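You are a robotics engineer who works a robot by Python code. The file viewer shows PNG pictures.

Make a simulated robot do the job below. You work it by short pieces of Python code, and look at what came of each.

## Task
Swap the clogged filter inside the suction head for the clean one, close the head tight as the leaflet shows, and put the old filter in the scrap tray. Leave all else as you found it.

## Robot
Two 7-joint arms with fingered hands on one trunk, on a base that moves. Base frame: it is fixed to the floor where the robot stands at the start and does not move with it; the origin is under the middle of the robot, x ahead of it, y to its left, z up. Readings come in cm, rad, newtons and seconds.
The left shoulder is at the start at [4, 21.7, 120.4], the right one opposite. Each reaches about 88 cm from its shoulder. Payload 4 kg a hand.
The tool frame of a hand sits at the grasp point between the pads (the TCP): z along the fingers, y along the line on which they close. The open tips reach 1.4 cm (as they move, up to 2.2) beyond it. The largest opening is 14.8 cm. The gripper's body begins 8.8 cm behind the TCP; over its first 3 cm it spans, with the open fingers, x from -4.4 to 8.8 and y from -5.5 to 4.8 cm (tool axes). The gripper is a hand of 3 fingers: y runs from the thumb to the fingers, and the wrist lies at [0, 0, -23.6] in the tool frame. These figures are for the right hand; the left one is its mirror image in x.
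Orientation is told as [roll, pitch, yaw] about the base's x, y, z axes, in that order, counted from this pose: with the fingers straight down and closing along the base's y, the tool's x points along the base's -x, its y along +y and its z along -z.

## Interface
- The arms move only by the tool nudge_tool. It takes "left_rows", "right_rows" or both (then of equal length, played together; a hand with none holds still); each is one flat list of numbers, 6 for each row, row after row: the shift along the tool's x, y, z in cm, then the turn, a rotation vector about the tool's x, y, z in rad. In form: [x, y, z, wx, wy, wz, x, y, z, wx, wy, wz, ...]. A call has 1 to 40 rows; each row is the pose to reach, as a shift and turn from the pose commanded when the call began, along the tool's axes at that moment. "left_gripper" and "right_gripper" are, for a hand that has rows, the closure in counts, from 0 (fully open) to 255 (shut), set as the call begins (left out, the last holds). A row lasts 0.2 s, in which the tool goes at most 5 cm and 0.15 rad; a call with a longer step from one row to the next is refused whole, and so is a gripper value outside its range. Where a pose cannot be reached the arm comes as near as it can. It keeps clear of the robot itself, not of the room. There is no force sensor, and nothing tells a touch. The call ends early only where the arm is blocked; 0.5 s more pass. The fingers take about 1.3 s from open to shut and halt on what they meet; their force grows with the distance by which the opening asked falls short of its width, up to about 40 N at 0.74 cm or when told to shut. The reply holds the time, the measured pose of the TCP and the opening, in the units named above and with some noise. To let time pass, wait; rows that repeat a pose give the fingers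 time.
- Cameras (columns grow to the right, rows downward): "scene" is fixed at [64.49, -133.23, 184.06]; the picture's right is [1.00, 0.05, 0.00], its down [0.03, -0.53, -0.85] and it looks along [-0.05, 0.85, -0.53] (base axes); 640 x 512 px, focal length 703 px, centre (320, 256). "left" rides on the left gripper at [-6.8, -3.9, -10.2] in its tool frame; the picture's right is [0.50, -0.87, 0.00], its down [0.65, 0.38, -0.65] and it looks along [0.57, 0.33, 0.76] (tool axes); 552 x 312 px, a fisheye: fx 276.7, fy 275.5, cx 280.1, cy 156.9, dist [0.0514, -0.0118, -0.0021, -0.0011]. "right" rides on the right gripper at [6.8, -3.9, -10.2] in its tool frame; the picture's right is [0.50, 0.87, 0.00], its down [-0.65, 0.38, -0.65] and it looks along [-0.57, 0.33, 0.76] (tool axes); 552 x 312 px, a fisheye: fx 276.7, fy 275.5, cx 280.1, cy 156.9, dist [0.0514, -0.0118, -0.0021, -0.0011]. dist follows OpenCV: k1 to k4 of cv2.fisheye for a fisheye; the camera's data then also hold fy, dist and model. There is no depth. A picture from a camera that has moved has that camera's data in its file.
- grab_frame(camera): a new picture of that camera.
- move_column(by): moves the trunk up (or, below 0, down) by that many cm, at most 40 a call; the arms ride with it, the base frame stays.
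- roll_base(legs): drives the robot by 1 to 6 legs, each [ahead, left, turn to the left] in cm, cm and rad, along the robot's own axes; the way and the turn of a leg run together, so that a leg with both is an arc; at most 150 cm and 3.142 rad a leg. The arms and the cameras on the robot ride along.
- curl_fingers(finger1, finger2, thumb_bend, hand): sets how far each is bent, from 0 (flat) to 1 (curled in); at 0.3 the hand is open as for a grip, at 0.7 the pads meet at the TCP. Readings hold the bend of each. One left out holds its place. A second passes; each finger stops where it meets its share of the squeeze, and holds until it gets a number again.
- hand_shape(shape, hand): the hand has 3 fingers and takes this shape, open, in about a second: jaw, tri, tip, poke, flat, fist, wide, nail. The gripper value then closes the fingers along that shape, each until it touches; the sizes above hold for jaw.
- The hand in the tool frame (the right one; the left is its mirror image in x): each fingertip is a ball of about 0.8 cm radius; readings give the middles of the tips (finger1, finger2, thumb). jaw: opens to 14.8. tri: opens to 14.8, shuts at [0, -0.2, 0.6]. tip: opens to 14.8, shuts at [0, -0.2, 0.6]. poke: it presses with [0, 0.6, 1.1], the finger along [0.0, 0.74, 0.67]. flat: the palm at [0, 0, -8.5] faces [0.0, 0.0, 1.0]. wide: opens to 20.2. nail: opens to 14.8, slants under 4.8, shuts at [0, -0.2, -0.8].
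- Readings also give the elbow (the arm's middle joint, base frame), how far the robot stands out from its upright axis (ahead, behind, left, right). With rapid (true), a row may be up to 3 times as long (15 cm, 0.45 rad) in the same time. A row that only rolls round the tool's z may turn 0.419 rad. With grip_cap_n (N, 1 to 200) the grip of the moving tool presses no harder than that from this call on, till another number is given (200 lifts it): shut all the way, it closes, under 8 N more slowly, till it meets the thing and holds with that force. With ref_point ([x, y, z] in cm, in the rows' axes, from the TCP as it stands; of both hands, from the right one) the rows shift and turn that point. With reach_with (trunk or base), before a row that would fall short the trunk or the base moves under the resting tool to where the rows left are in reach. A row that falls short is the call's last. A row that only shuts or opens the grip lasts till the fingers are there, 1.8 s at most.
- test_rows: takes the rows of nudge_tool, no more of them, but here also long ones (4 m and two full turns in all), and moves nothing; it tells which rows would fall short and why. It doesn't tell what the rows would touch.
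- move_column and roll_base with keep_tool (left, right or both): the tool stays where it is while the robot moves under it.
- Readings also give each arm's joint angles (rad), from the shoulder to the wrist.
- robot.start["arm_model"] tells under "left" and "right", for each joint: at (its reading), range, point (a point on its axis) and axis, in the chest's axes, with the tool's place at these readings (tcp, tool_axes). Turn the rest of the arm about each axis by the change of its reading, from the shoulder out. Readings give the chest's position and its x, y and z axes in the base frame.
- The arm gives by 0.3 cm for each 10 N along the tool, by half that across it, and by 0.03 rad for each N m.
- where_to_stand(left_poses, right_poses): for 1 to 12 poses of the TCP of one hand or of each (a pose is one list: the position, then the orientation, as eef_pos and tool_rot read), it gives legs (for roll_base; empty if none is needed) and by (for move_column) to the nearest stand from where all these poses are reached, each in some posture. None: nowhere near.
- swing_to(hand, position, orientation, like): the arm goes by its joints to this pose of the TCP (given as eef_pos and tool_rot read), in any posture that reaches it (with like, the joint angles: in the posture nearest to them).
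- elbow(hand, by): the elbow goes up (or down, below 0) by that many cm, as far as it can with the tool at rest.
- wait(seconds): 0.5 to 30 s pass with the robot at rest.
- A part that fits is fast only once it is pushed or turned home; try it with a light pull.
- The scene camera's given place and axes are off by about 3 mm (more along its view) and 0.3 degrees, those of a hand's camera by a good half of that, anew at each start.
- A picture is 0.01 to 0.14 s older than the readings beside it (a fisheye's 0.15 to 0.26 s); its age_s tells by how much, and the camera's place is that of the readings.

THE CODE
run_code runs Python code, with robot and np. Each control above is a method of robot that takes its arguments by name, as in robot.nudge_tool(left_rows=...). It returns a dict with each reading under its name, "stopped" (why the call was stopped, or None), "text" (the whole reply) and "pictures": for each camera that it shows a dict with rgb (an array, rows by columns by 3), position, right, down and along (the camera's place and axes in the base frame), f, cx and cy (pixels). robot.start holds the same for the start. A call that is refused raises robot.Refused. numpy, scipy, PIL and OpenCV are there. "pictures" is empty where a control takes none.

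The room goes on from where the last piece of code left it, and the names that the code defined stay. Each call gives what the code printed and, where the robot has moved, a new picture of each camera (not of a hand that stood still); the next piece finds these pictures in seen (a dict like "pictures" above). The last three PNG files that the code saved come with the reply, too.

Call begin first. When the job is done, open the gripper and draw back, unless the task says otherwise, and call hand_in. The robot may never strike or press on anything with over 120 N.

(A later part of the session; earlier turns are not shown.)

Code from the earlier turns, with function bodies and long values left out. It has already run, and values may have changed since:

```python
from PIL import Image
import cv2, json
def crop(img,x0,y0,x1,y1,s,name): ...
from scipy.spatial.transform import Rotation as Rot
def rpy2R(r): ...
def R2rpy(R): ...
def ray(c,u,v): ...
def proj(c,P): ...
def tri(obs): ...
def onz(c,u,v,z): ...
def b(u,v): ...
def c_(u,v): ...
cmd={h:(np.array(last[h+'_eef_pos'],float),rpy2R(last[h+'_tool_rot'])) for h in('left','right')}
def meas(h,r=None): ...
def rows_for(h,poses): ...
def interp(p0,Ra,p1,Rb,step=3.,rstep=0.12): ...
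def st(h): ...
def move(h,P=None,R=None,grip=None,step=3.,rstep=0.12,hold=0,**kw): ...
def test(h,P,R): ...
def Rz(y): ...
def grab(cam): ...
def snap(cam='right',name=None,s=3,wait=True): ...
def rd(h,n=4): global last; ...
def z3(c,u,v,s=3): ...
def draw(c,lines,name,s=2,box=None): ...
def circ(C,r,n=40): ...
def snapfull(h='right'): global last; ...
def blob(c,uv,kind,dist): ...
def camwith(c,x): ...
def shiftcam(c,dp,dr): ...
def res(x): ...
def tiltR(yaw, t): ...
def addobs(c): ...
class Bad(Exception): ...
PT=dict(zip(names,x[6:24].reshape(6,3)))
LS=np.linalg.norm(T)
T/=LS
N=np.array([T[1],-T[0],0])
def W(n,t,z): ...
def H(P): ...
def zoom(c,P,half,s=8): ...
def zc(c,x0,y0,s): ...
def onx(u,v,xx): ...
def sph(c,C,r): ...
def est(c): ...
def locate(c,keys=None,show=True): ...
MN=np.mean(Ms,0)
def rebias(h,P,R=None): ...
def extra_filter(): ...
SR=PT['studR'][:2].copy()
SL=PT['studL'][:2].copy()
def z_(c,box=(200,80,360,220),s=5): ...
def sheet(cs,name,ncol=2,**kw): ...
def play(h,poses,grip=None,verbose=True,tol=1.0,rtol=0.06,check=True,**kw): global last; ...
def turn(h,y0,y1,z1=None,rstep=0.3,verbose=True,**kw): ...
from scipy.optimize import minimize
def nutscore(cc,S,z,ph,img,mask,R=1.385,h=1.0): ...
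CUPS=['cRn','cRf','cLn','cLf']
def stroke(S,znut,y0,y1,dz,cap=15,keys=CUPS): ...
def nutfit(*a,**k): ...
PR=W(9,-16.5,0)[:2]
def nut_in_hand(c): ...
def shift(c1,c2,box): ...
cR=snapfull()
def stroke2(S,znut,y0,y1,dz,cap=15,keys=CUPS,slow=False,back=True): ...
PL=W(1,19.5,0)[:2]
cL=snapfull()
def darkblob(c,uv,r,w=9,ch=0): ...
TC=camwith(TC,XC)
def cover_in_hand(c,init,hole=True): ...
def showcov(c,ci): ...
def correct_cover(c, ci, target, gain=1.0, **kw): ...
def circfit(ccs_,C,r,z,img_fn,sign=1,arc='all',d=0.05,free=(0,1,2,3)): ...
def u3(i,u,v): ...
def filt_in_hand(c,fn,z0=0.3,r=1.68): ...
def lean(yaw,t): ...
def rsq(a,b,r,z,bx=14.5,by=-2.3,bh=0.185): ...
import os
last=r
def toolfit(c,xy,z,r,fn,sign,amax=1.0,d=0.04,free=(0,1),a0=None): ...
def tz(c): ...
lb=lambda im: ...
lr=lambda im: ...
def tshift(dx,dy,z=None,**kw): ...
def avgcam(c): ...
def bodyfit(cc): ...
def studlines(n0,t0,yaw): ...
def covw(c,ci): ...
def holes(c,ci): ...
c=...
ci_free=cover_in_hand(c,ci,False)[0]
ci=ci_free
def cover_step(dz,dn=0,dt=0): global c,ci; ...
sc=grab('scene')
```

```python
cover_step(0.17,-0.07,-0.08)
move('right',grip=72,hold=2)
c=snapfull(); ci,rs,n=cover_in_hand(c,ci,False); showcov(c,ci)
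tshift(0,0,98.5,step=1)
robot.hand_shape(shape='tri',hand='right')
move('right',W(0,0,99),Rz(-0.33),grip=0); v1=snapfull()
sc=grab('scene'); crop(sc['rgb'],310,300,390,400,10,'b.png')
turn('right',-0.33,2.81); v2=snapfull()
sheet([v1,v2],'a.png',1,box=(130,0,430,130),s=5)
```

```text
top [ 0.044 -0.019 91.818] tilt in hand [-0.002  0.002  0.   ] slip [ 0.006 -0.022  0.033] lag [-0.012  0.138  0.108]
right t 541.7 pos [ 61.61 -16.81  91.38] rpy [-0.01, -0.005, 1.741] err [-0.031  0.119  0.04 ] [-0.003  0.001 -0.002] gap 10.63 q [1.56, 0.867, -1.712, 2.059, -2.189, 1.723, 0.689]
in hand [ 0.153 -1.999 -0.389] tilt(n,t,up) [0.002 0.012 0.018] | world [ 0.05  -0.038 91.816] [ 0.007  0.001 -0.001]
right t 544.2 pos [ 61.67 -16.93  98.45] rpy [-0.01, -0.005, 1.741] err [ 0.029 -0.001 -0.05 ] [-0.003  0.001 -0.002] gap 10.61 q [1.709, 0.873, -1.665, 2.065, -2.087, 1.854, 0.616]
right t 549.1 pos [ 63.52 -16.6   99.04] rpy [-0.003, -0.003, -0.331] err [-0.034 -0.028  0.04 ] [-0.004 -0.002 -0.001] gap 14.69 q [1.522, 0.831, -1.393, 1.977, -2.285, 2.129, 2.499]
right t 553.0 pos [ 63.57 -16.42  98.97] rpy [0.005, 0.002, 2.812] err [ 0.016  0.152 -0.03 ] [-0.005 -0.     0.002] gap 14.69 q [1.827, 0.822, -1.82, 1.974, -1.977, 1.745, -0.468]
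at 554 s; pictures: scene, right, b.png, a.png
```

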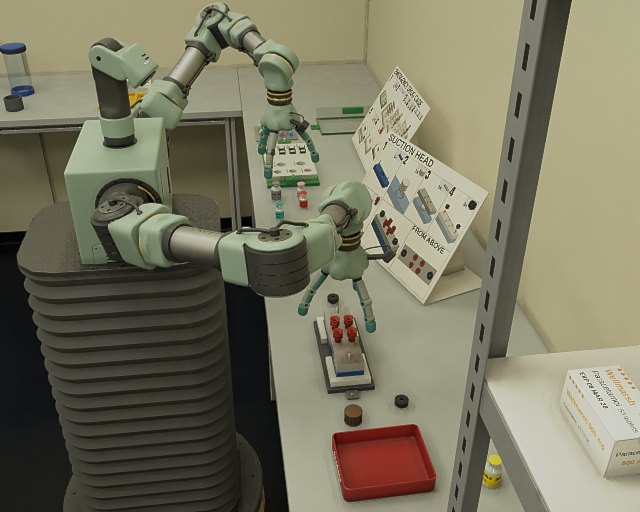

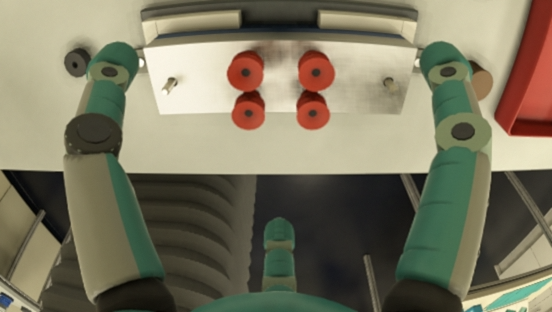

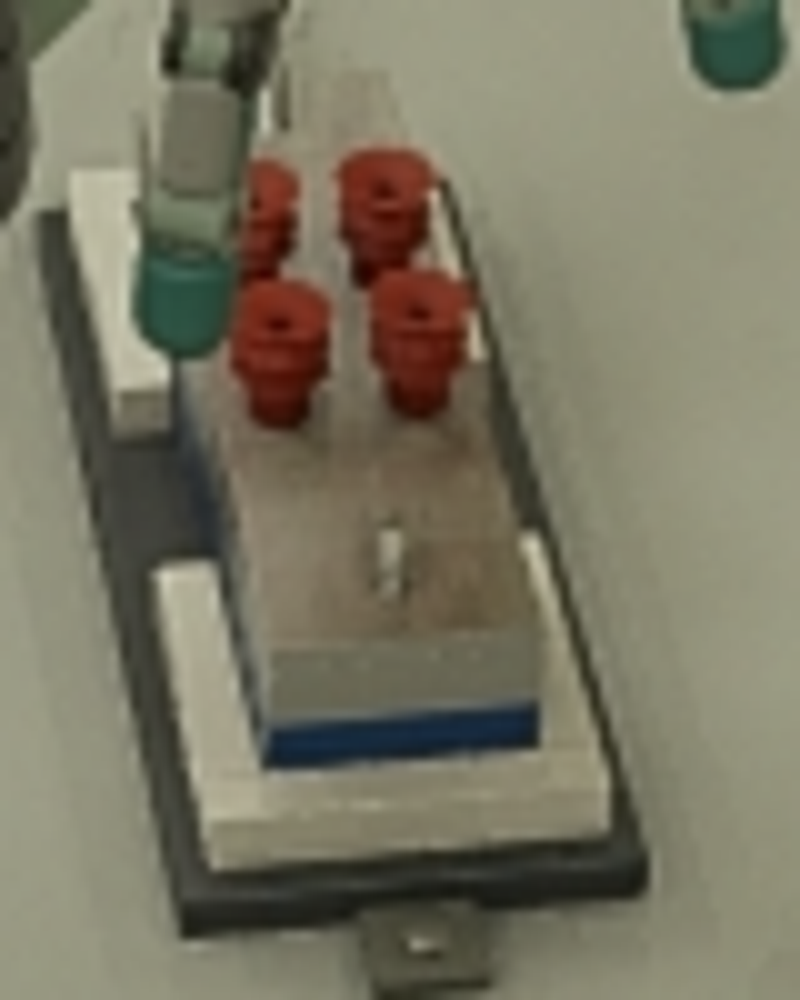

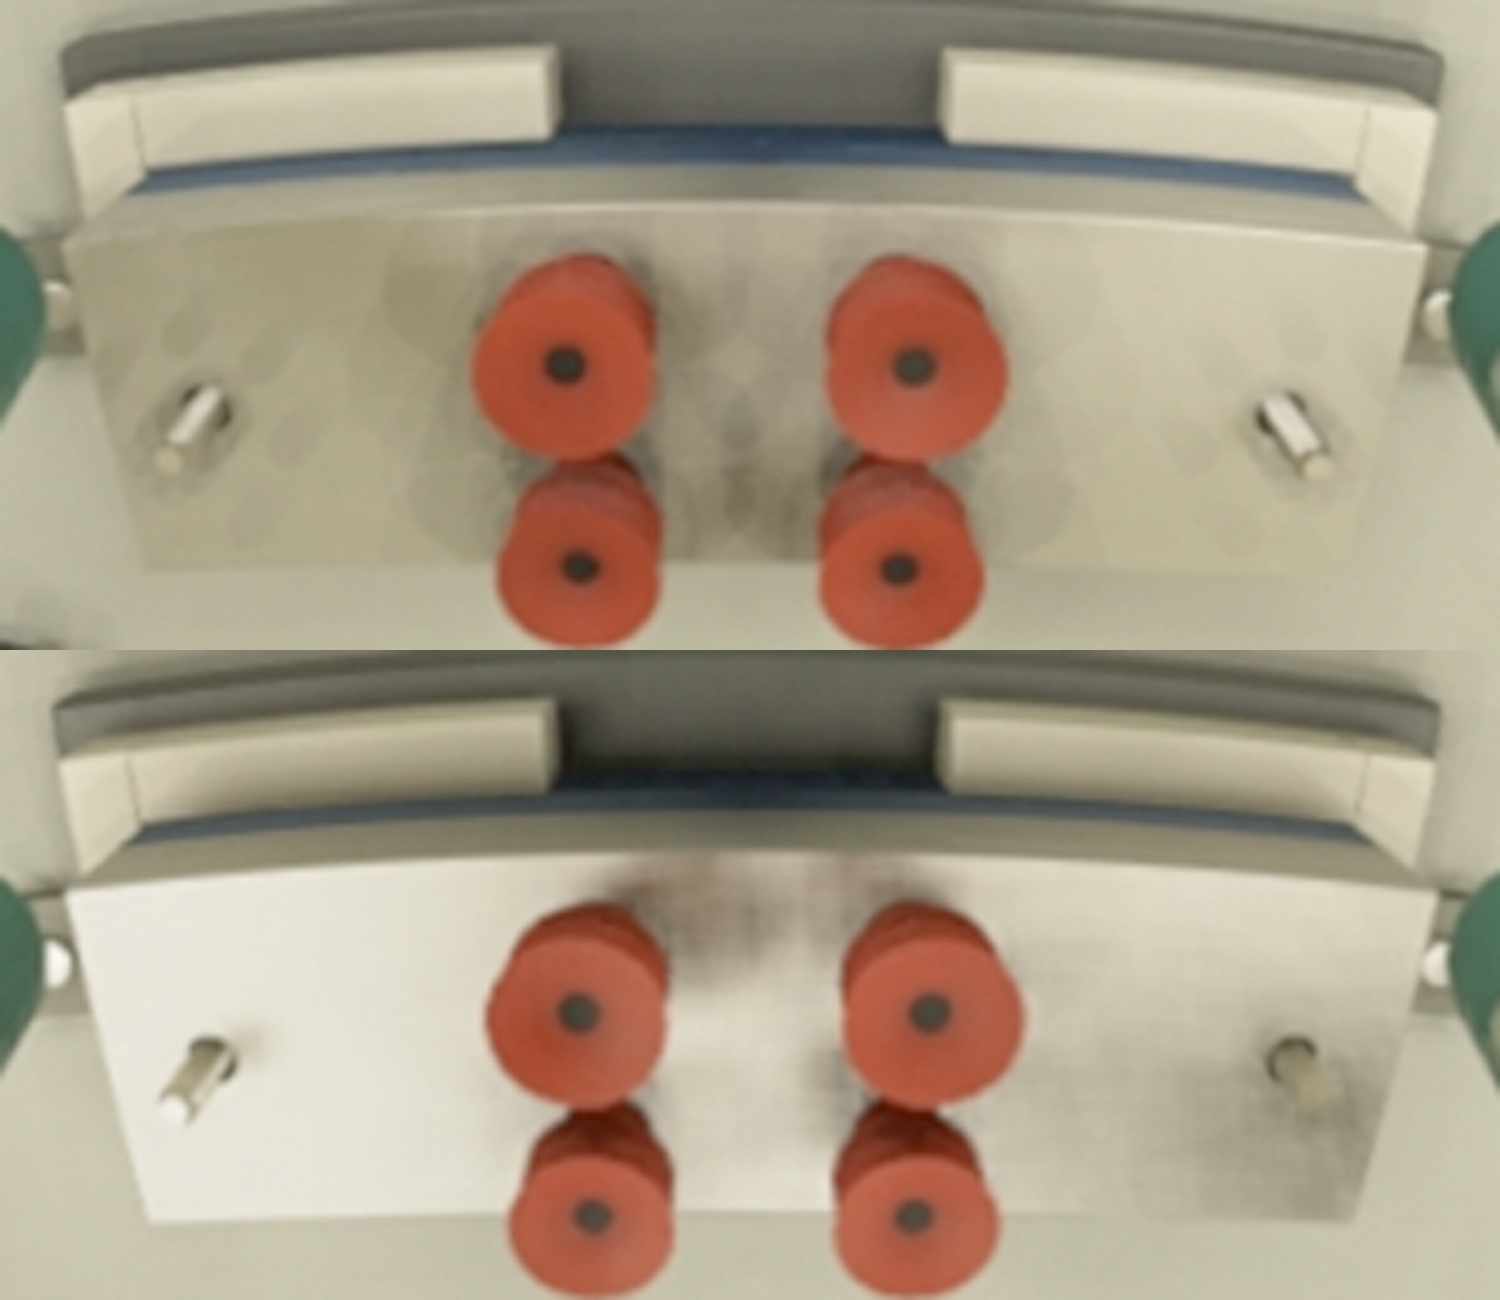

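```python
L1=locate(v1,CUPS)[2]; L2=locate(v2,CUPS)[2]
def u5(cc,u,v): return (cc,130+(u+.5)/5-.5,(v+.5)/5-.5)
print('studL',H(tri([u5(L1,1318,467),u5(L2,175,461)])[0]))
for nm,o in (('R1',u5(L1,169,459)),('L1',u5(L1,1318,467)),('L2',u5(L2,175,461))): print(nm,H(onz(*o,93.33)))
print(H(PT['studR']),H(PT['studL']))
cq=avgcam(cR); f=nutfit(cq,PR,87.6); print(f)
def bore(cc,S,z):
    b_=darkblob(cc,proj(cc,[*S,z]),0.3/np.linalg.norm(np.array([*S,z])-cc['position'])*277,w=8); return onz(cc,*b_,z)
print(bore(cq,PR,87.6),PR, bore(avgcam(cL),PL,87.6),PL)
NR=bore(cq,PR,87.6)[:2]; NL=bore(avgcam(cL),PL,87.6)[:2]
move('right',[*NR,98],grip=170); turn('right',2.81,-0.5); move('right',[*NR,90.5],step=1.5)
c=snapfull(); print(bore(avgcam(c),NR,87.6),est(c))
```

```text
vis ['cRn', 'cRf', 'cLn', 'cLf'] TCP [ 63.518 -16.483  99.061] read [ 63.53 -16.6   99.  ] cmd [ 63.554 -16.572  99.   ] rpy [-0.006 -0.002 -0.329] res 0.10321374247203607
vis ['cRn', 'cRf', 'cLn', 'cLf'] TCP [ 63.488 -16.454  98.974] read [ 63.57 -16.43  98.97] cmd [ 63.554 -16.572  99.   ] rpy [0.005 0.002 2.809] res 0.05576659687284291
studL [-0.014  7.81  93.348]
R1 [ 0.025 -7.804 93.33 ]
L1 [-0.001  7.834 93.33 ]
L2 [-0.02   7.802 93.33 ]
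[ 0.    -7.797 93.346] [ 0.     7.797 93.323]
(87.532, 0.125, 0.01, 0.5)
[ 75.542 -31.096  87.6  ] [ 75.494 -31.087] [60.785  2.697 87.6  ] [60.873  2.768]
right t 556.3 pos [ 75.57 -31.01  98.16] rpy [0.003, 0.002, 2.807] err [0.028 0.086 0.16 ] [-0.003 -0.001 -0.003] gap 4.97 q [1.831, 0.915, -1.93, 1.412, -1.93, 1.74, -1.124]
right t 559.7 pos [ 75.53 -31.1   98.06] rpy [0.0, 0.004, -0.502] err [-0.012 -0.004  0.06 ] [ 0.002  0.004 -0.002] gap 4.96 q [1.625, 0.941, -1.587, 1.412, -2.182, 1.955, 2.094]
right t 561.2 pos [ 75.5  -31.    90.54] rpy [-0.001, 0.001, -0.498] err [-0.042  0.096  0.04 ] [-0.     0.001  0.002] gap 4.96 q [1.452, 0.934, -1.55, 1.405, -2.185, 1.789, 2.171]
[ 75.55  -31.167  87.6  ] (array([ 75.47, -31.02,  90.54]), array([ 75.413, -31.086,  90.569]))
at 562 s; pictures: scene, right
```

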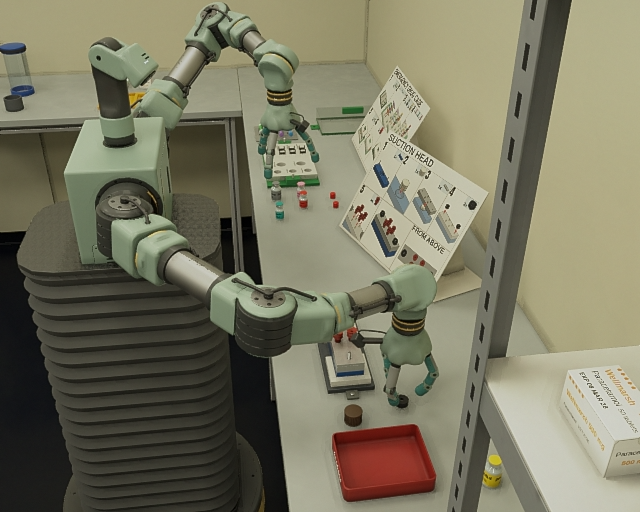

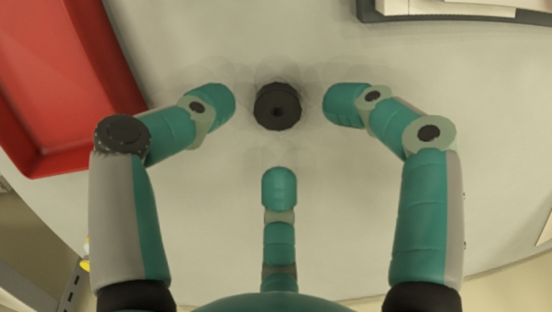

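```python
move('right',[NR[0]+0.04,NR[1]-0.1,87.72],step=0.6,grip=182)
move('right',grip=255,hold=4,grip_cap_n=10); c=snapfull(); print(c['F'].tolist(),est(c))
tshift(0,0,89.5,step=0.5); cH=snapfull(); print(cH['F'].tolist())
def nuthand(c,z0=0.12):
    # fit the held nut's outline in the tool frame: x, y (top at z0), phase
    rgb=c['rgb'].astype(float); img=np.log(cv2.GaussianBlur(rgb.mean(2),(0,0),0.5)+5)
    mask=cv2.dilate(((rgb[...,1]>rgb[...,0]*1.35)&(rgb[...,1]>35)).astype(np.uint8),np.ones((3,3),np.uint8)).astype(float)
    F=np.diag([1,-1,-1.]); d=dict(TC); d['position']=F@TC['position']
    for k in('right','down','along'): d[k]=F@TC[k]
    ph=max(np.arange(0,np.pi/6,np.pi/48),key=lambda p_:nutscore(d,np.zeros(2),-z0,p_,img,mask))
    r=minimize(lambda x:-nutscore(d,x[:2],-z0,x[2],img,mask),[0,0,ph],method='Nelder-Mead',options=dict(initial_simplex=np.array([0,0,ph])+np.r_[np.zeros((1,3)),np.eye(3)*0.05],xatol=1e-3,fatol=1e-5))
    return np.array([r.x[0],-r.x[1]]),r.x[2]%(np.pi/6),-r.fun
print(nuthand(cH))
xy=nuthand(cH)[0]; cc=dict(TC); cc['rgb']=(255*(cH['rgb']/255.)**0.6).astype(np.uint8)
draw(cc,[(circ([*xy,0.12],1.385),(255,0,0)),(circ([*xy,1.12],1.385),(0,255,0)),(circ([*xy,0.12],0.34),(255,255,0))],'a.png',10,(235,90,325,180))
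```

```text
right t 563.1 pos [ 75.63 -31.07  87.78] rpy [-0.001, 0.001, -0.498] err [0.048 0.126 0.06 ] [-0.     0.001  0.002] gap 4.23 q [1.391, 0.923, -1.539, 1.381, -2.187, 1.728, 2.187]
right t 564.8 pos [ 75.61 -31.07  87.77] rpy [-0.001, 0.001, -0.498] err [0.028 0.126 0.05 ] [-0.     0.001  0.002] gap 2.49 q [1.391, 0.923, -1.539, 1.381, -2.187, 1.728, 2.187]
[[1.67, 0.98, 0.47], [-1.58, 0.97, 0.46], [0.02, -1.7, 0.5]] (array([ 75.62, -31.07,  87.77]), array([ 75.373, -31.076,  87.709]))
right t 566.5 pos [ 75.4  -31.05  89.51] rpy [-0.001, 0.001, -0.498] err [-0.182  0.146  0.01 ] [-0.     0.001  0.002] gap 2.49 q [1.428, 0.934, -1.543, 1.395, -2.187, 1.768, 2.173]
[[1.67, 0.98, 0.47], [-1.58, 0.97, 0.46], [0.02, -1.7, 0.5]]
(array([0.06 , 0.178]), np.float64(0.11909882707694652), np.float64(0.6788363994375092))
at 567 s; pictures: scene, right, a.png
```

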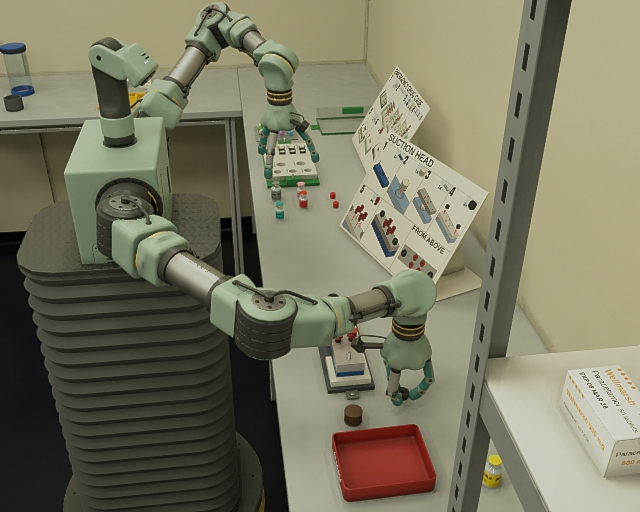

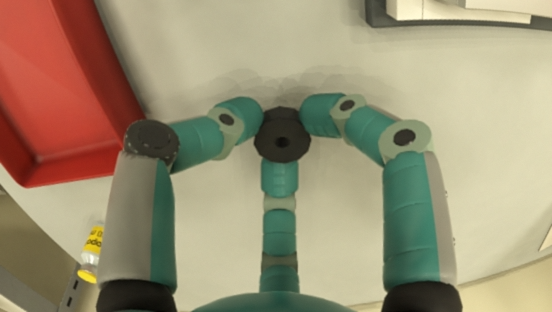

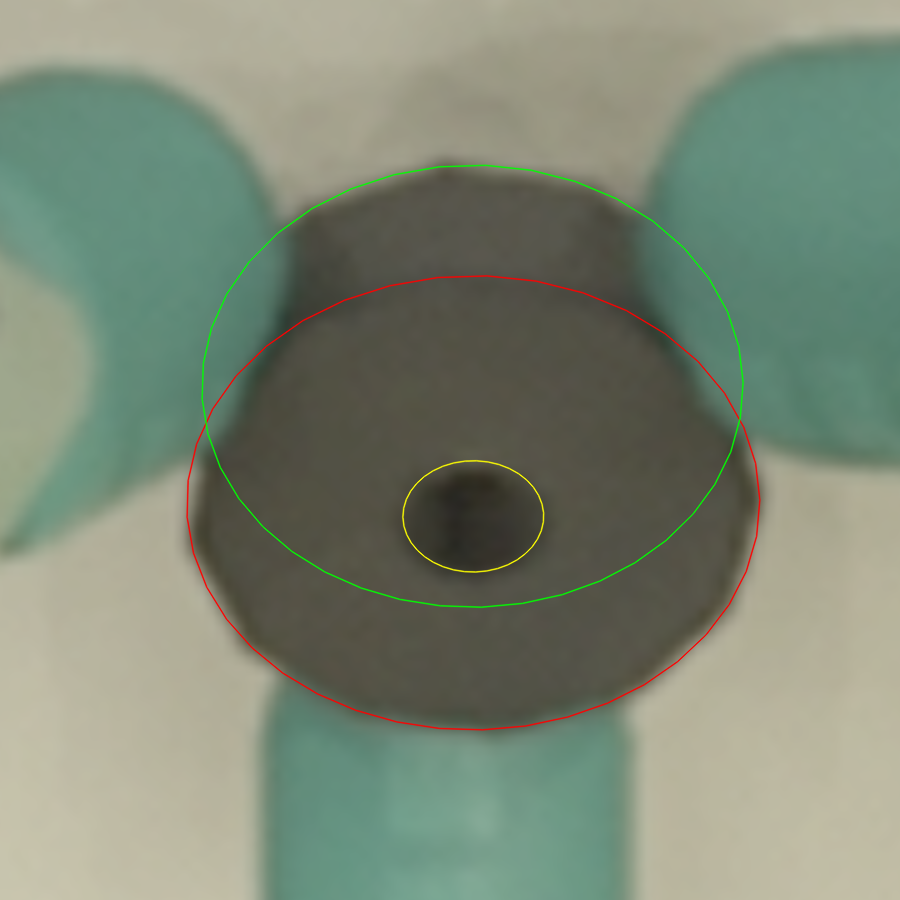

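```python
def nut_err(S,keys=CUPS):
    c=snapfull(); Pt,Rt,cc=locate(c,keys,show=False); xy,ph,sc_=nuthand(c)
    Pn=Pt+Rt@np.array([xy[0],xy[1],1.75]); e=S-Pn[:2]
    print('TCP',Pt,'read',(est(c)[0]+est(c)[1])/2,'nut in hand',xy,'bottom z',round(Pn[2],2),'err',e,'lag z',round(Pt[2]-cmd['right'][0][2],2)); return c,e,Pt
def xy_move(e,z=None,**kw):
    P=cmd['right'][0]+[e[0],e[1],0]
    if z is not None: P[2]=z
    return move('right',P,verbose=False,**kw)
tshift(0,0,98,step=1.5,verbose=False)
off=(Rz(-0.5)@np.array([*xy,0]))[:2]
move('right',[*(SR-off),98]); move('right',[*(SR-off),95.5],step=0.6)
for i in range(4):
    c,e,Pt=nut_err(SR)
    if np.linalg.norm(e)<0.05: break
    xy_move(e*0.8)
locate(c,CUPS)
```

```text
right t 570.1 pos [ 65.07 -24.41  98.02] rpy [0.002, 0.0, -0.498] err [0.083 0.005 0.02 ] [ 0.002 -0.001  0.002] gap 2.49 q [1.562, 1.016, -1.489, 1.937, -2.218, 2.009, 2.512]
right t 571.5 pos [ 64.75 -24.44  95.57] rpy [0.0, 0.003, -0.499] err [-0.237 -0.025  0.07 ] [0.001 0.003 0.001] gap 2.45 q [1.503, 1.018, -1.489, 1.943, -2.236, 1.958, 2.539]
TCP [ 64.878 -24.275  95.605] read [ 64.825 -24.333  95.59 ] nut in hand [0.065 0.203] bottom z 93.86 err [ 0.102 -0.166] lag z 0.11
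TCP [ 64.91  -24.417  95.565] read [ 64.89  -24.518  95.525] nut in hand [0.043 0.19 ] bottom z 93.82 err [ 0.058 -0.005] lag z 0.07
TCP [ 65.003 -24.466  95.583] read [ 65.02  -24.358  95.51 ] nut in hand [0.046 0.2  ] bottom z 93.83 err [-0.037  0.038] lag z 0.08
TCP [ 65.    -24.461  95.586] read [ 65.02  -24.358  95.515] nut in hand [0.046 0.197] bottom z 93.84 err [-0.033  0.035] lag z 0.09
vis ['cRn', 'cLn', 'cLf'] TCP [ 65.    -24.461  95.586] read [ 65.01 -24.32  95.44] cmd [ 65.085 -24.522  95.5  ] rpy [-0.     0.001 -0.498] res 0.060799711411803514
at 575 s; pictures: scene, right
```

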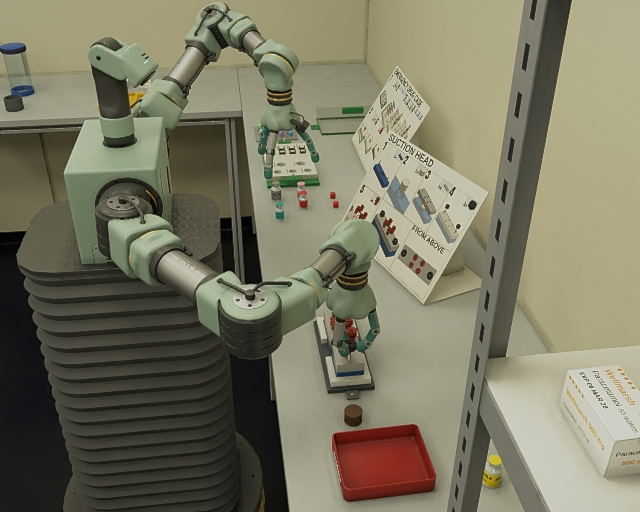

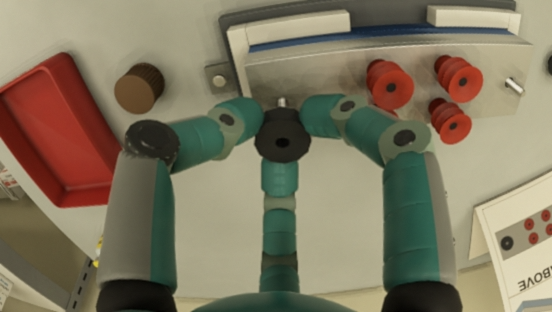

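```python
cs=[c]
for z in (95.1,94.75,94.35,94.0,93.8):
    xy_move(e*0.5 if z>94.9 else [0,0],z,step=0.15); c,e,Pt=nut_err(SR); cs.append(c)
    if Pt[2]>z+0.27: break
sheet(cs,'a.png',3,box=(225,80,335,190),s=5)
```

```text
TCP [ 65.032 -24.412  95.169] read [ 65.075 -24.483  95.16 ] nut in hand [0.076 0.195] bottom z 93.42 err [-0.036 -0.026] lag z 0.07
TCP [ 65.021 -24.379  94.842] read [ 64.94  -24.403  94.78 ] nut in hand [0.067 0.198] bottom z 93.09 err [-0.036 -0.059] lag z 0.09
TCP [ 65.084 -24.393  94.496] read [ 65.112 -24.402  94.461] nut in hand [0.038 0.194] bottom z 92.75 err [-0.123 -0.028] lag z 0.15
TCP [ 65.028 -24.375  94.023] read [ 65.007 -24.345  94.085] nut in hand [0.03  0.211] bottom z 92.27 err [-0.081 -0.056] lag z 0.02
TCP [ 65.041 -24.394  93.858] read [ 65.054 -24.368  93.812] nut in hand [0.035 0.187] bottom z 92.11 err [-0.081 -0.019] lag z 0.06
at 582 s; pictures: scene, right, a.png
```

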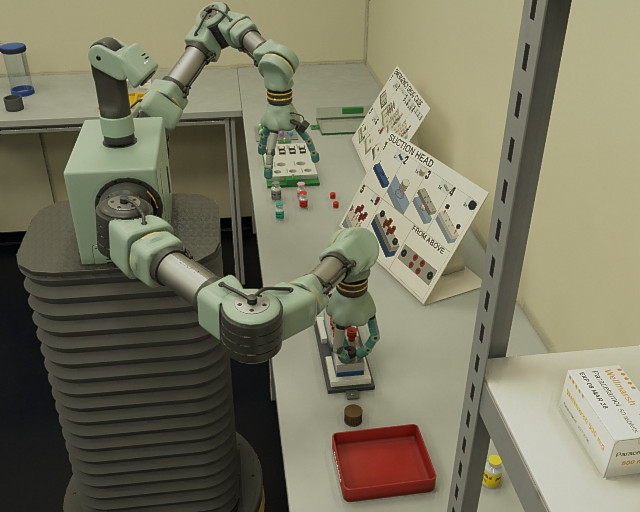

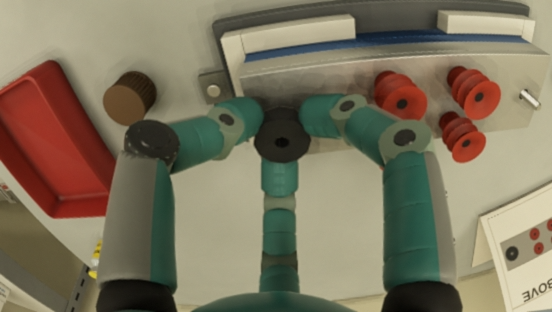

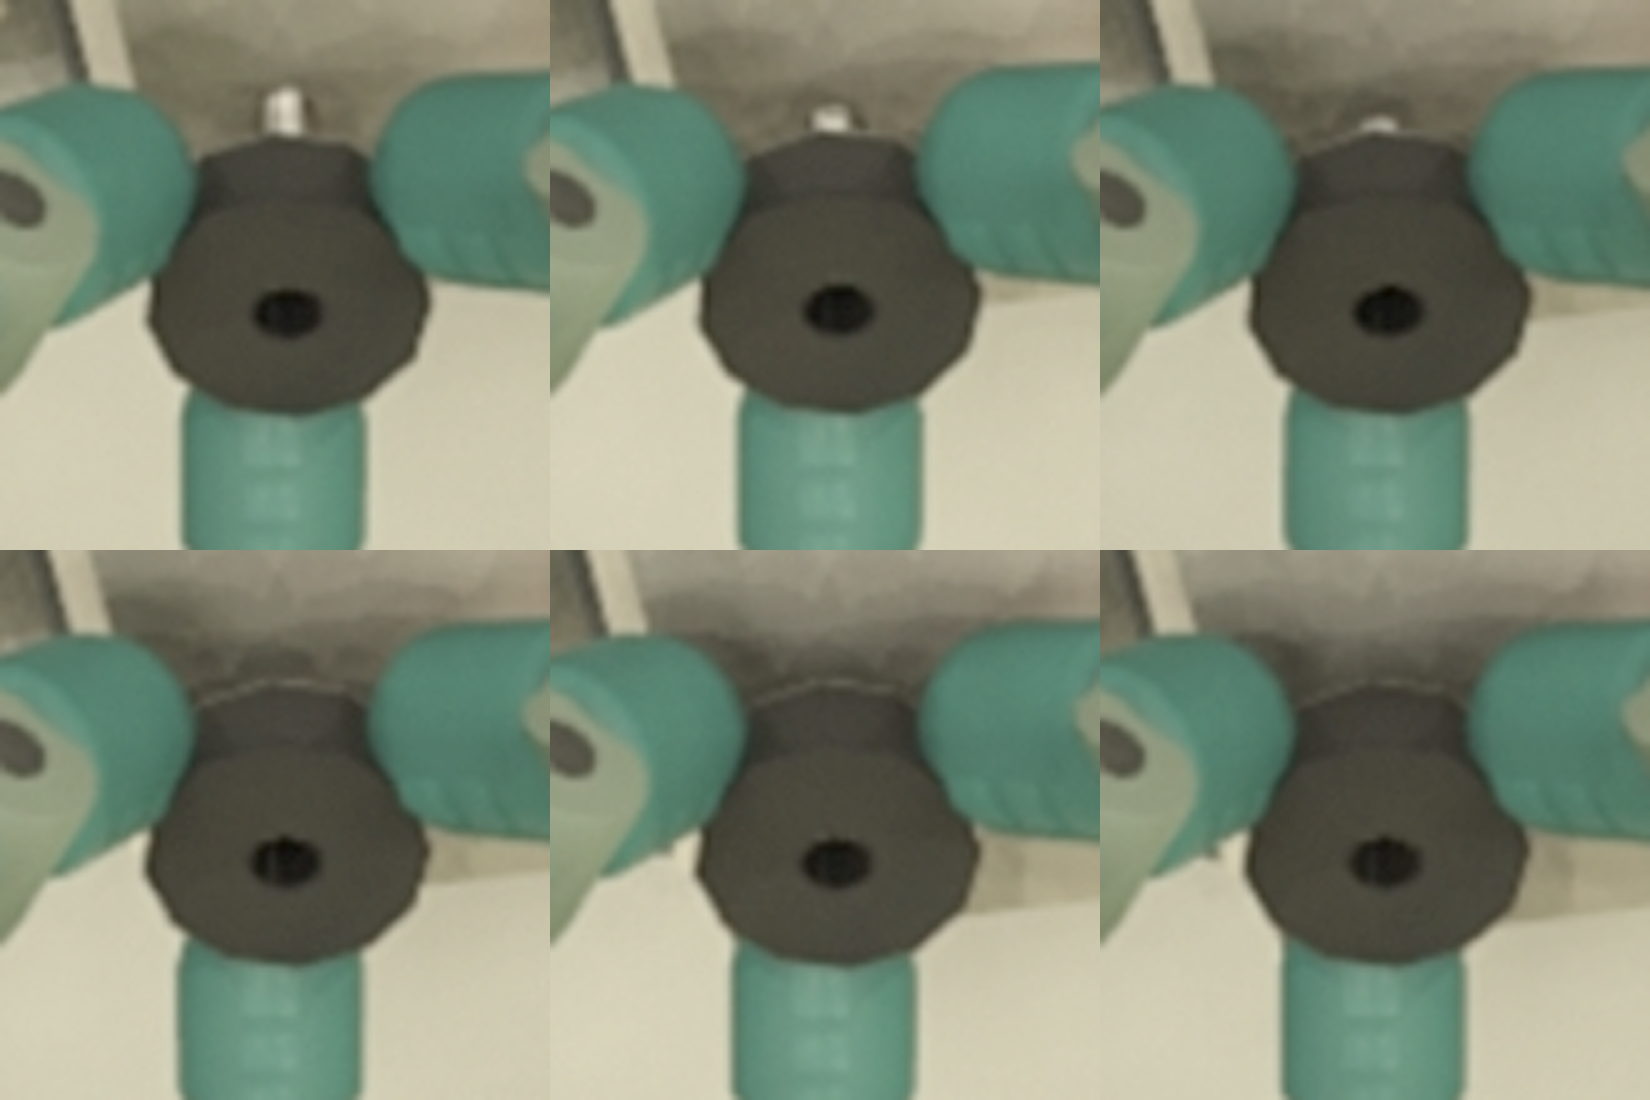

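```python
move('right',grip=186,hold=2)
c=snapfull(); Pt,Rt,cc=locate(c,CUPS); print(nutfit(cc,SR,93.8))
rebias('right',cmd['right'][0]+[-0.06,0.08,0.04])
move('right',[*SR,93.95])
def tight(S,znut,y0,y1,cap=15,keys=CUPS,press=0.1,dz=-0.086,measure_at_end=True):
    # hand starts open at yaw y1, goes back to y0, grips and turns to y1
    move('right',[*S,znut+0.17],verbose=False,step=0.8)
    turn('right',y1,y0,rstep=0.35,verbose=False)
    if not measure_at_end:
        c=snapfull(); Pt,Rt,cc=locate(c,keys,show=False); f=nutfit(cc,S,znut); print('before',f)
    move('right',grip=255,hold=2,grip_cap_n=cap,verbose=False); g0=last['right_finger_gap']
    move('right',[*S,znut+0.17-press],verbose=False)
    turn('right',y0,y1,z1=znut+0.17-press+dz,rstep=0.22)
    move('right',grip=186,hold=2,verbose=False)
    if measure_at_end:
        c=snapfull(); Pt,Rt,cc=locate(c,keys,show=False); f=nutfit(cc,S,znut+dz); print('gap',g0,'nut',f,'TCP',Pt)
    return c,f
zn=93.8; cs=[c]
for i in range(2):
    c,f=tight(SR,zn,4.9,-0.5); cs.append(c); zn=f[0]
sheet(cs,'a.png',3,box=(225,90,335,200),s=5)
```

```text
right t 584.3 pos [ 65.04 -24.4   93.89] rpy [0.002, 0.003, -0.498] err [-0.029  0.104  0.09 ] [0.003 0.002 0.002] gap 4.1 q [1.461, 1.016, -1.489, 1.932, -2.25, 1.92, 2.55]
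vis ['cLn', 'cLf'] TCP [ 65.086 -24.459  93.89 ] read [ 65.05 -24.42  93.89] cmd [ 65.069 -24.504  93.8  ] rpy [ 0.002  0.003 -0.497] res 0.0967516847113643
(93.855, 0.138, -0.05, 0.52)
right t 585.1 pos [ 65.05 -24.42  93.9 ] rpy [0.002, 0.003, -0.498] err [ 0.031 -0.19  -0.05 ] [0.003 0.002 0.002] gap 4.01 q [1.461, 1.016, -1.489, 1.932, -2.248, 1.92, 2.548]
right t 598.3 pos [ 64.84 -24.13  93.73] rpy [-0.002, 0.002, -0.5] err [-0.179  0.1   -0.054] [-0.001  0.003  0.   ] gap 2.19 q [1.489, 1.012, -1.52, 1.936, -2.234, 1.909, 2.566]
gap 2.24 nut (93.872, 0.085, -0.122, 0.45) TCP [ 65.173 -24.461  93.856]
right t 614.9 pos [ 65.01 -24.15  93.94] rpy [0.001, 0.001, -0.505] err [-0.009  0.08   0.084] [ 0.001  0.    -0.005] gap 2.22 q [1.497, 1.012, -1.531, 1.936, -2.227, 1.901, 2.576]
gap 2.21 nut (93.73, 0.15, -0.117, 0.5) TCP [ 65.184 -24.413  93.99 ]
at 617 s; pictures: scene, right, a.png
```

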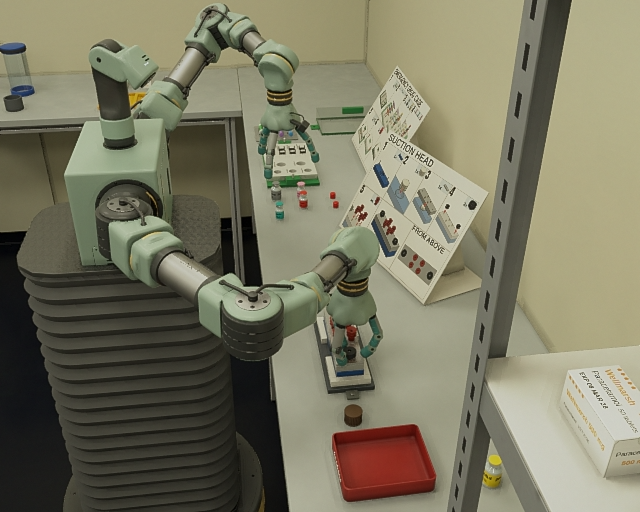

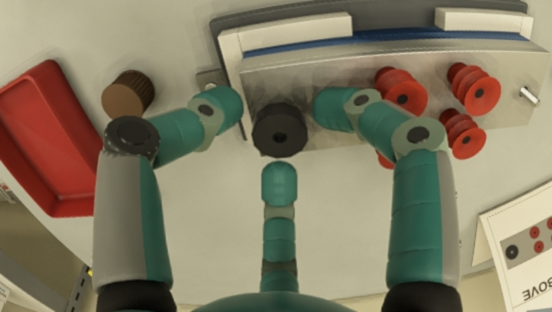

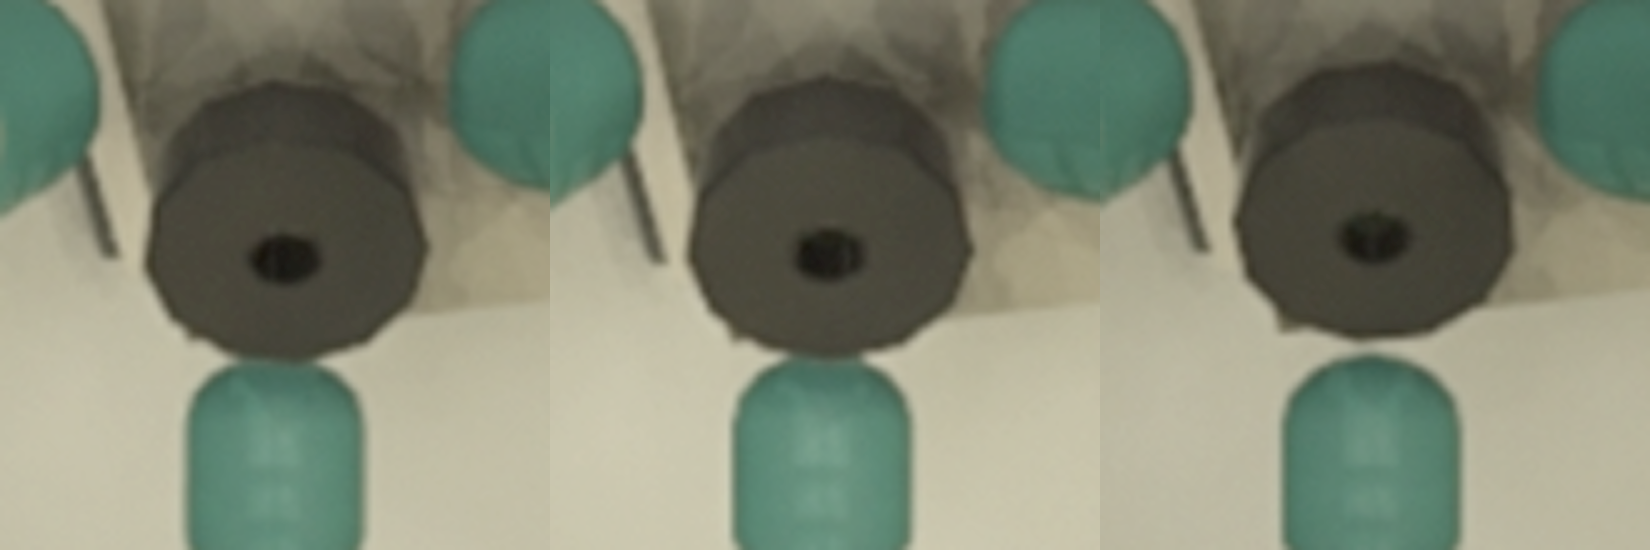

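```python
zn=93.7; cs=[]
for i in range(2):
    c,f=tight(SR,zn,4.9,-0.5); cs.append(c); zn-=0.086
sheet(cs,'a.png',2,box=(225,90,335,200),s=6)
```

```text
right t 630.9 pos [ 64.96 -24.18  93.64] rpy [-0.002, 0.0, -0.503] err [-0.059  0.05  -0.044] [-0.002  0.001 -0.003] gap 1.97 q [1.419, 1.011, -1.454, 1.934, -2.281, 1.939, 2.552]
gap 2.09 nut (93.645, 0.228, -0.094, 0.51) TCP [ 65.166 -24.472  93.719]
right t 645.9 pos [ 65.01 -24.14  93.63] rpy [-0.001, 0.0, -0.503] err [-0.009  0.09   0.032] [-0.001  0.    -0.003] gap 2.35 q [1.419, 1.007, -1.466, 1.93, -2.278, 1.918, 2.559]
gap 2.44 nut (93.539, 0.131, -0.137, 0.51) TCP [ 65.177 -24.553  93.661]
at 648 s; pictures: scene, right, a.png
```

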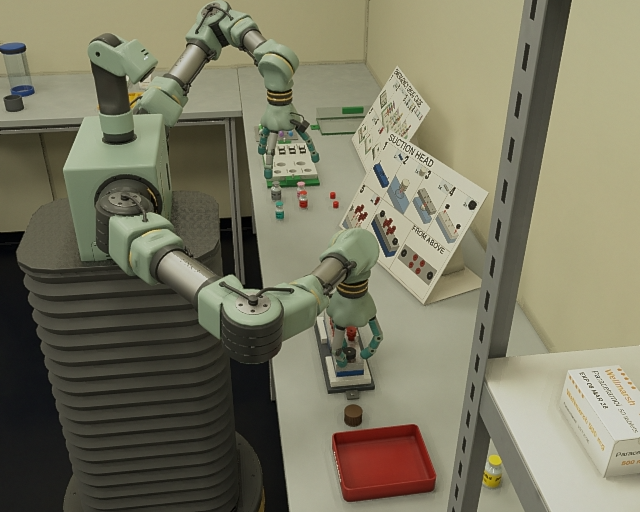

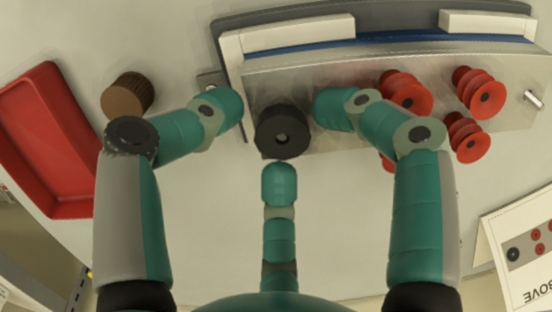

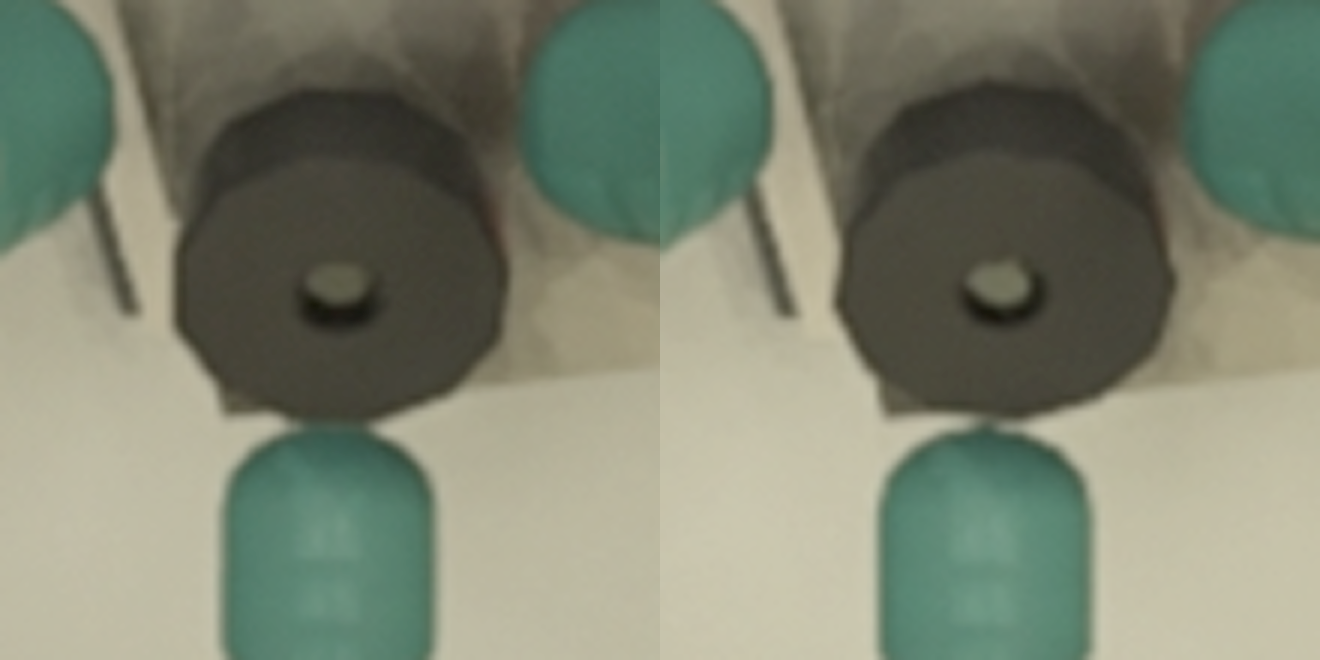

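```python
tshift(0,0,98,step=1.5,verbose=False); turn('right',-0.5,0.3,verbose=False)
move('right',[*SL,98],grip=60); move('right',[*SL,96.3])
turn('right',0.3,3.6,verbose=False); s1=snapfull(); 
turn('right',3.6,5.1,verbose=False); s2=snapfull()
ims=[];Ls=[]
for q in (s1,s2):
    cc=locate(q,CUPS)[2]; Ls.append(cc)
    draw(cc,[(circ([*SL,93.33],0.22),(255,0,0)),(circ([*SL,91.74],0.4),(255,255,0))],'t.png',16,(255,80,305,130)); ims.append(np.array(Image.open('t.png')))
Image.fromarray(np.hstack(ims)).save('a.png'); os.remove('t.png')
```

```text
right t 652.9 pos [62.07 -8.74 98.1 ] rpy [0.0, 0.002, 0.299] err [-0.019  0.174  0.1  ] [-0.001  0.002 -0.001] gap 10.93 q [1.564, 0.644, -1.518, 1.96, -2.21, 1.977, 2.126]
right t 653.5 pos [62.03 -8.84 96.37] rpy [-0.002, 0.003, 0.299] err [-0.059  0.074  0.07 ] [-0.003  0.002 -0.001] gap 10.93 q [1.529, 0.646, -1.529, 1.958, -2.234, 1.951, 2.136]
vis ['cRn', 'cRf', 'cLn', 'cLf'] TCP [62.165 -9.078 96.368] read [62.16 -8.86 96.42] cmd [62.089 -8.914 96.3  ] rpy [ 0.004 -0.002 -2.681] res 0.4140535588916805
vis ['cRn', 'cRf', 'cLn', 'cLf'] TCP [62.232 -9.201 96.343] read [62.16 -8.87 96.32] cmd [62.089 -8.914 96.3  ] rpy [ 0.001 -0.004 -1.184] res 0.5897005258995591
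at 659 s; pictures: scene, right, a.png
```

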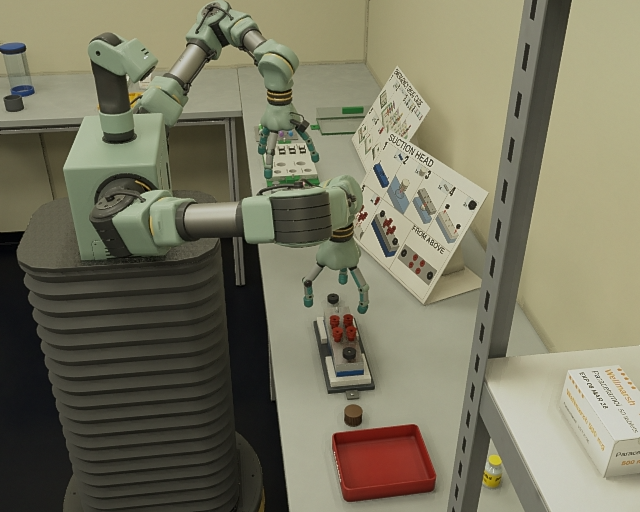

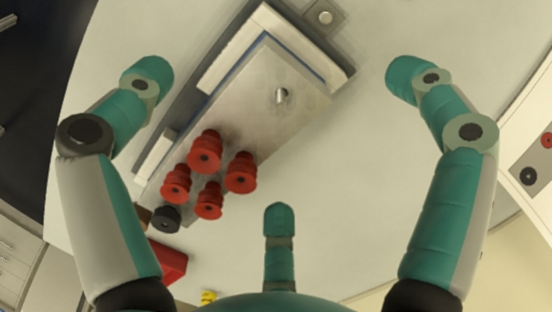

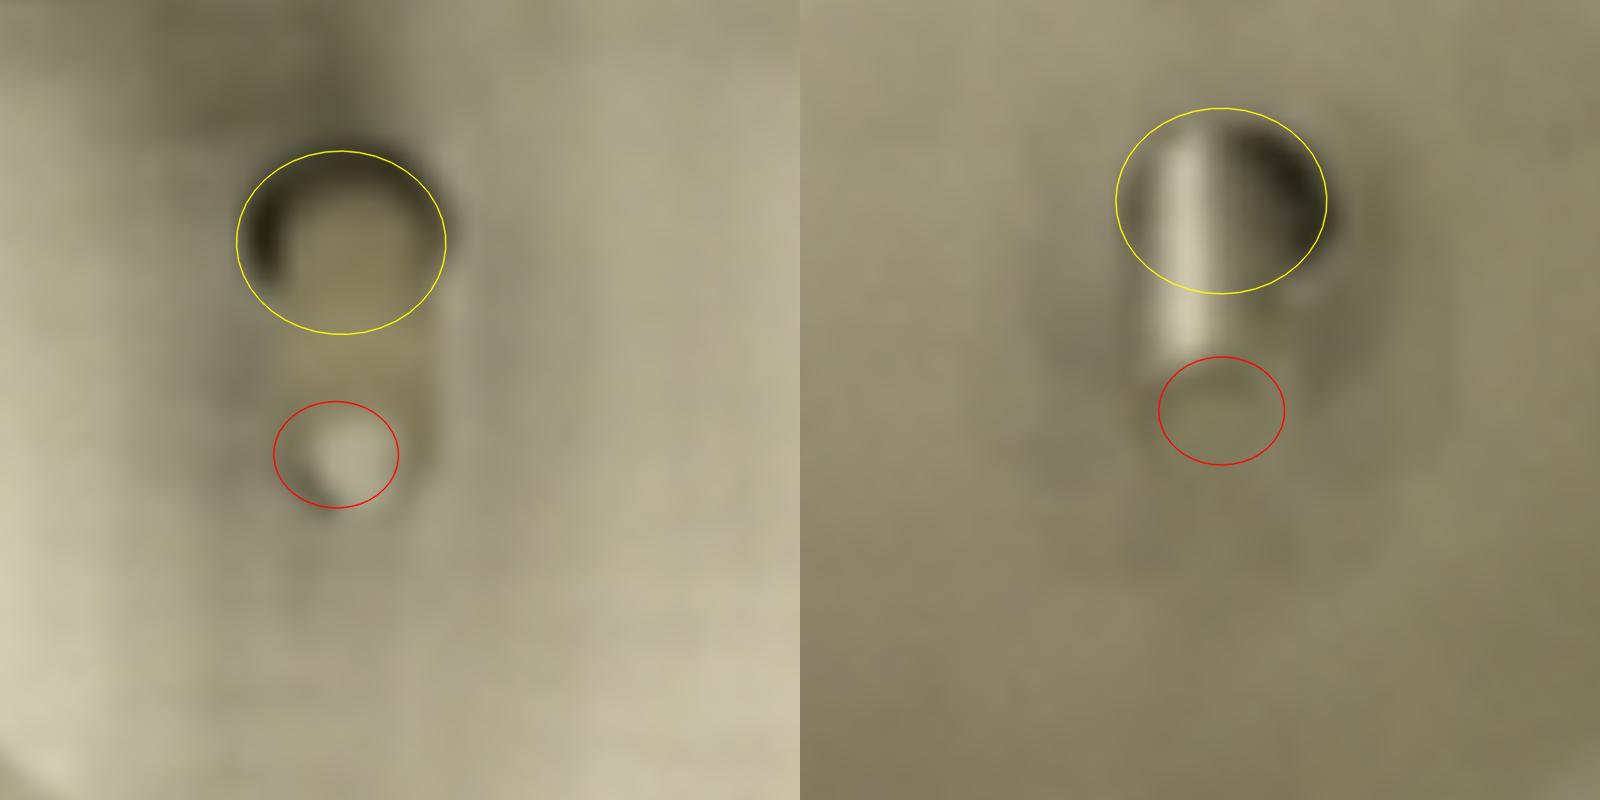

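```python
q1=(Ls[0],255+355.5/16-.5,80+462.5/16-.5); q2=(Ls[1],255+418.5/16-.5,80+420.5/16-.5)
print(onz(*q1,93.33),onz(*q2,93.33),tri([q1,q2]),SL)
SL2=(onz(*q1,93.33)[:2]+2*onz(*q2,93.33)[:2])/3; print(SL2)
tshift(0,0,98,verbose=False); move('right',[*NL,98],grip=170); move('right',[*NL,90.5],step=1.5)
c=snapfull(); cc=avgcam(c); b_=bore(cc,NL,87.6); e=(est(c)[0]+est(c)[1])/2; print(b_,e,nutfit(cc,NL,87.6))
```

```text
[62.129 -8.977 93.33 ] [62.112 -8.946 93.33 ] (array([62.124, -8.968, 93.315]), [0.02, 0.02]) [62.089 -8.914]
[62.117 -8.956]
right t 661.4 pos [60.75  2.68 97.85] rpy [-0.001, -0.003, -1.188] err [-0.035 -0.017 -0.15 ] [-0.003 -0.    -0.005] gap 5.28 q [1.871, 0.283, -1.948, 1.785, -1.768, 1.47, -2.351]
right t 663.0 pos [60.88  2.85 90.45] rpy [-0.001, -0.003, -1.186] err [ 0.095  0.153 -0.05 ] [-0.003 -0.    -0.003] gap 4.91 q [1.737, 0.262, -2.011, 1.761, -1.874, 1.367, -2.276]
[60.849  2.806 87.6  ] [60.89   2.835 90.403] (87.535, 0.466, 0.133, 0.49)
at 663 s; pictures: scene, right
```

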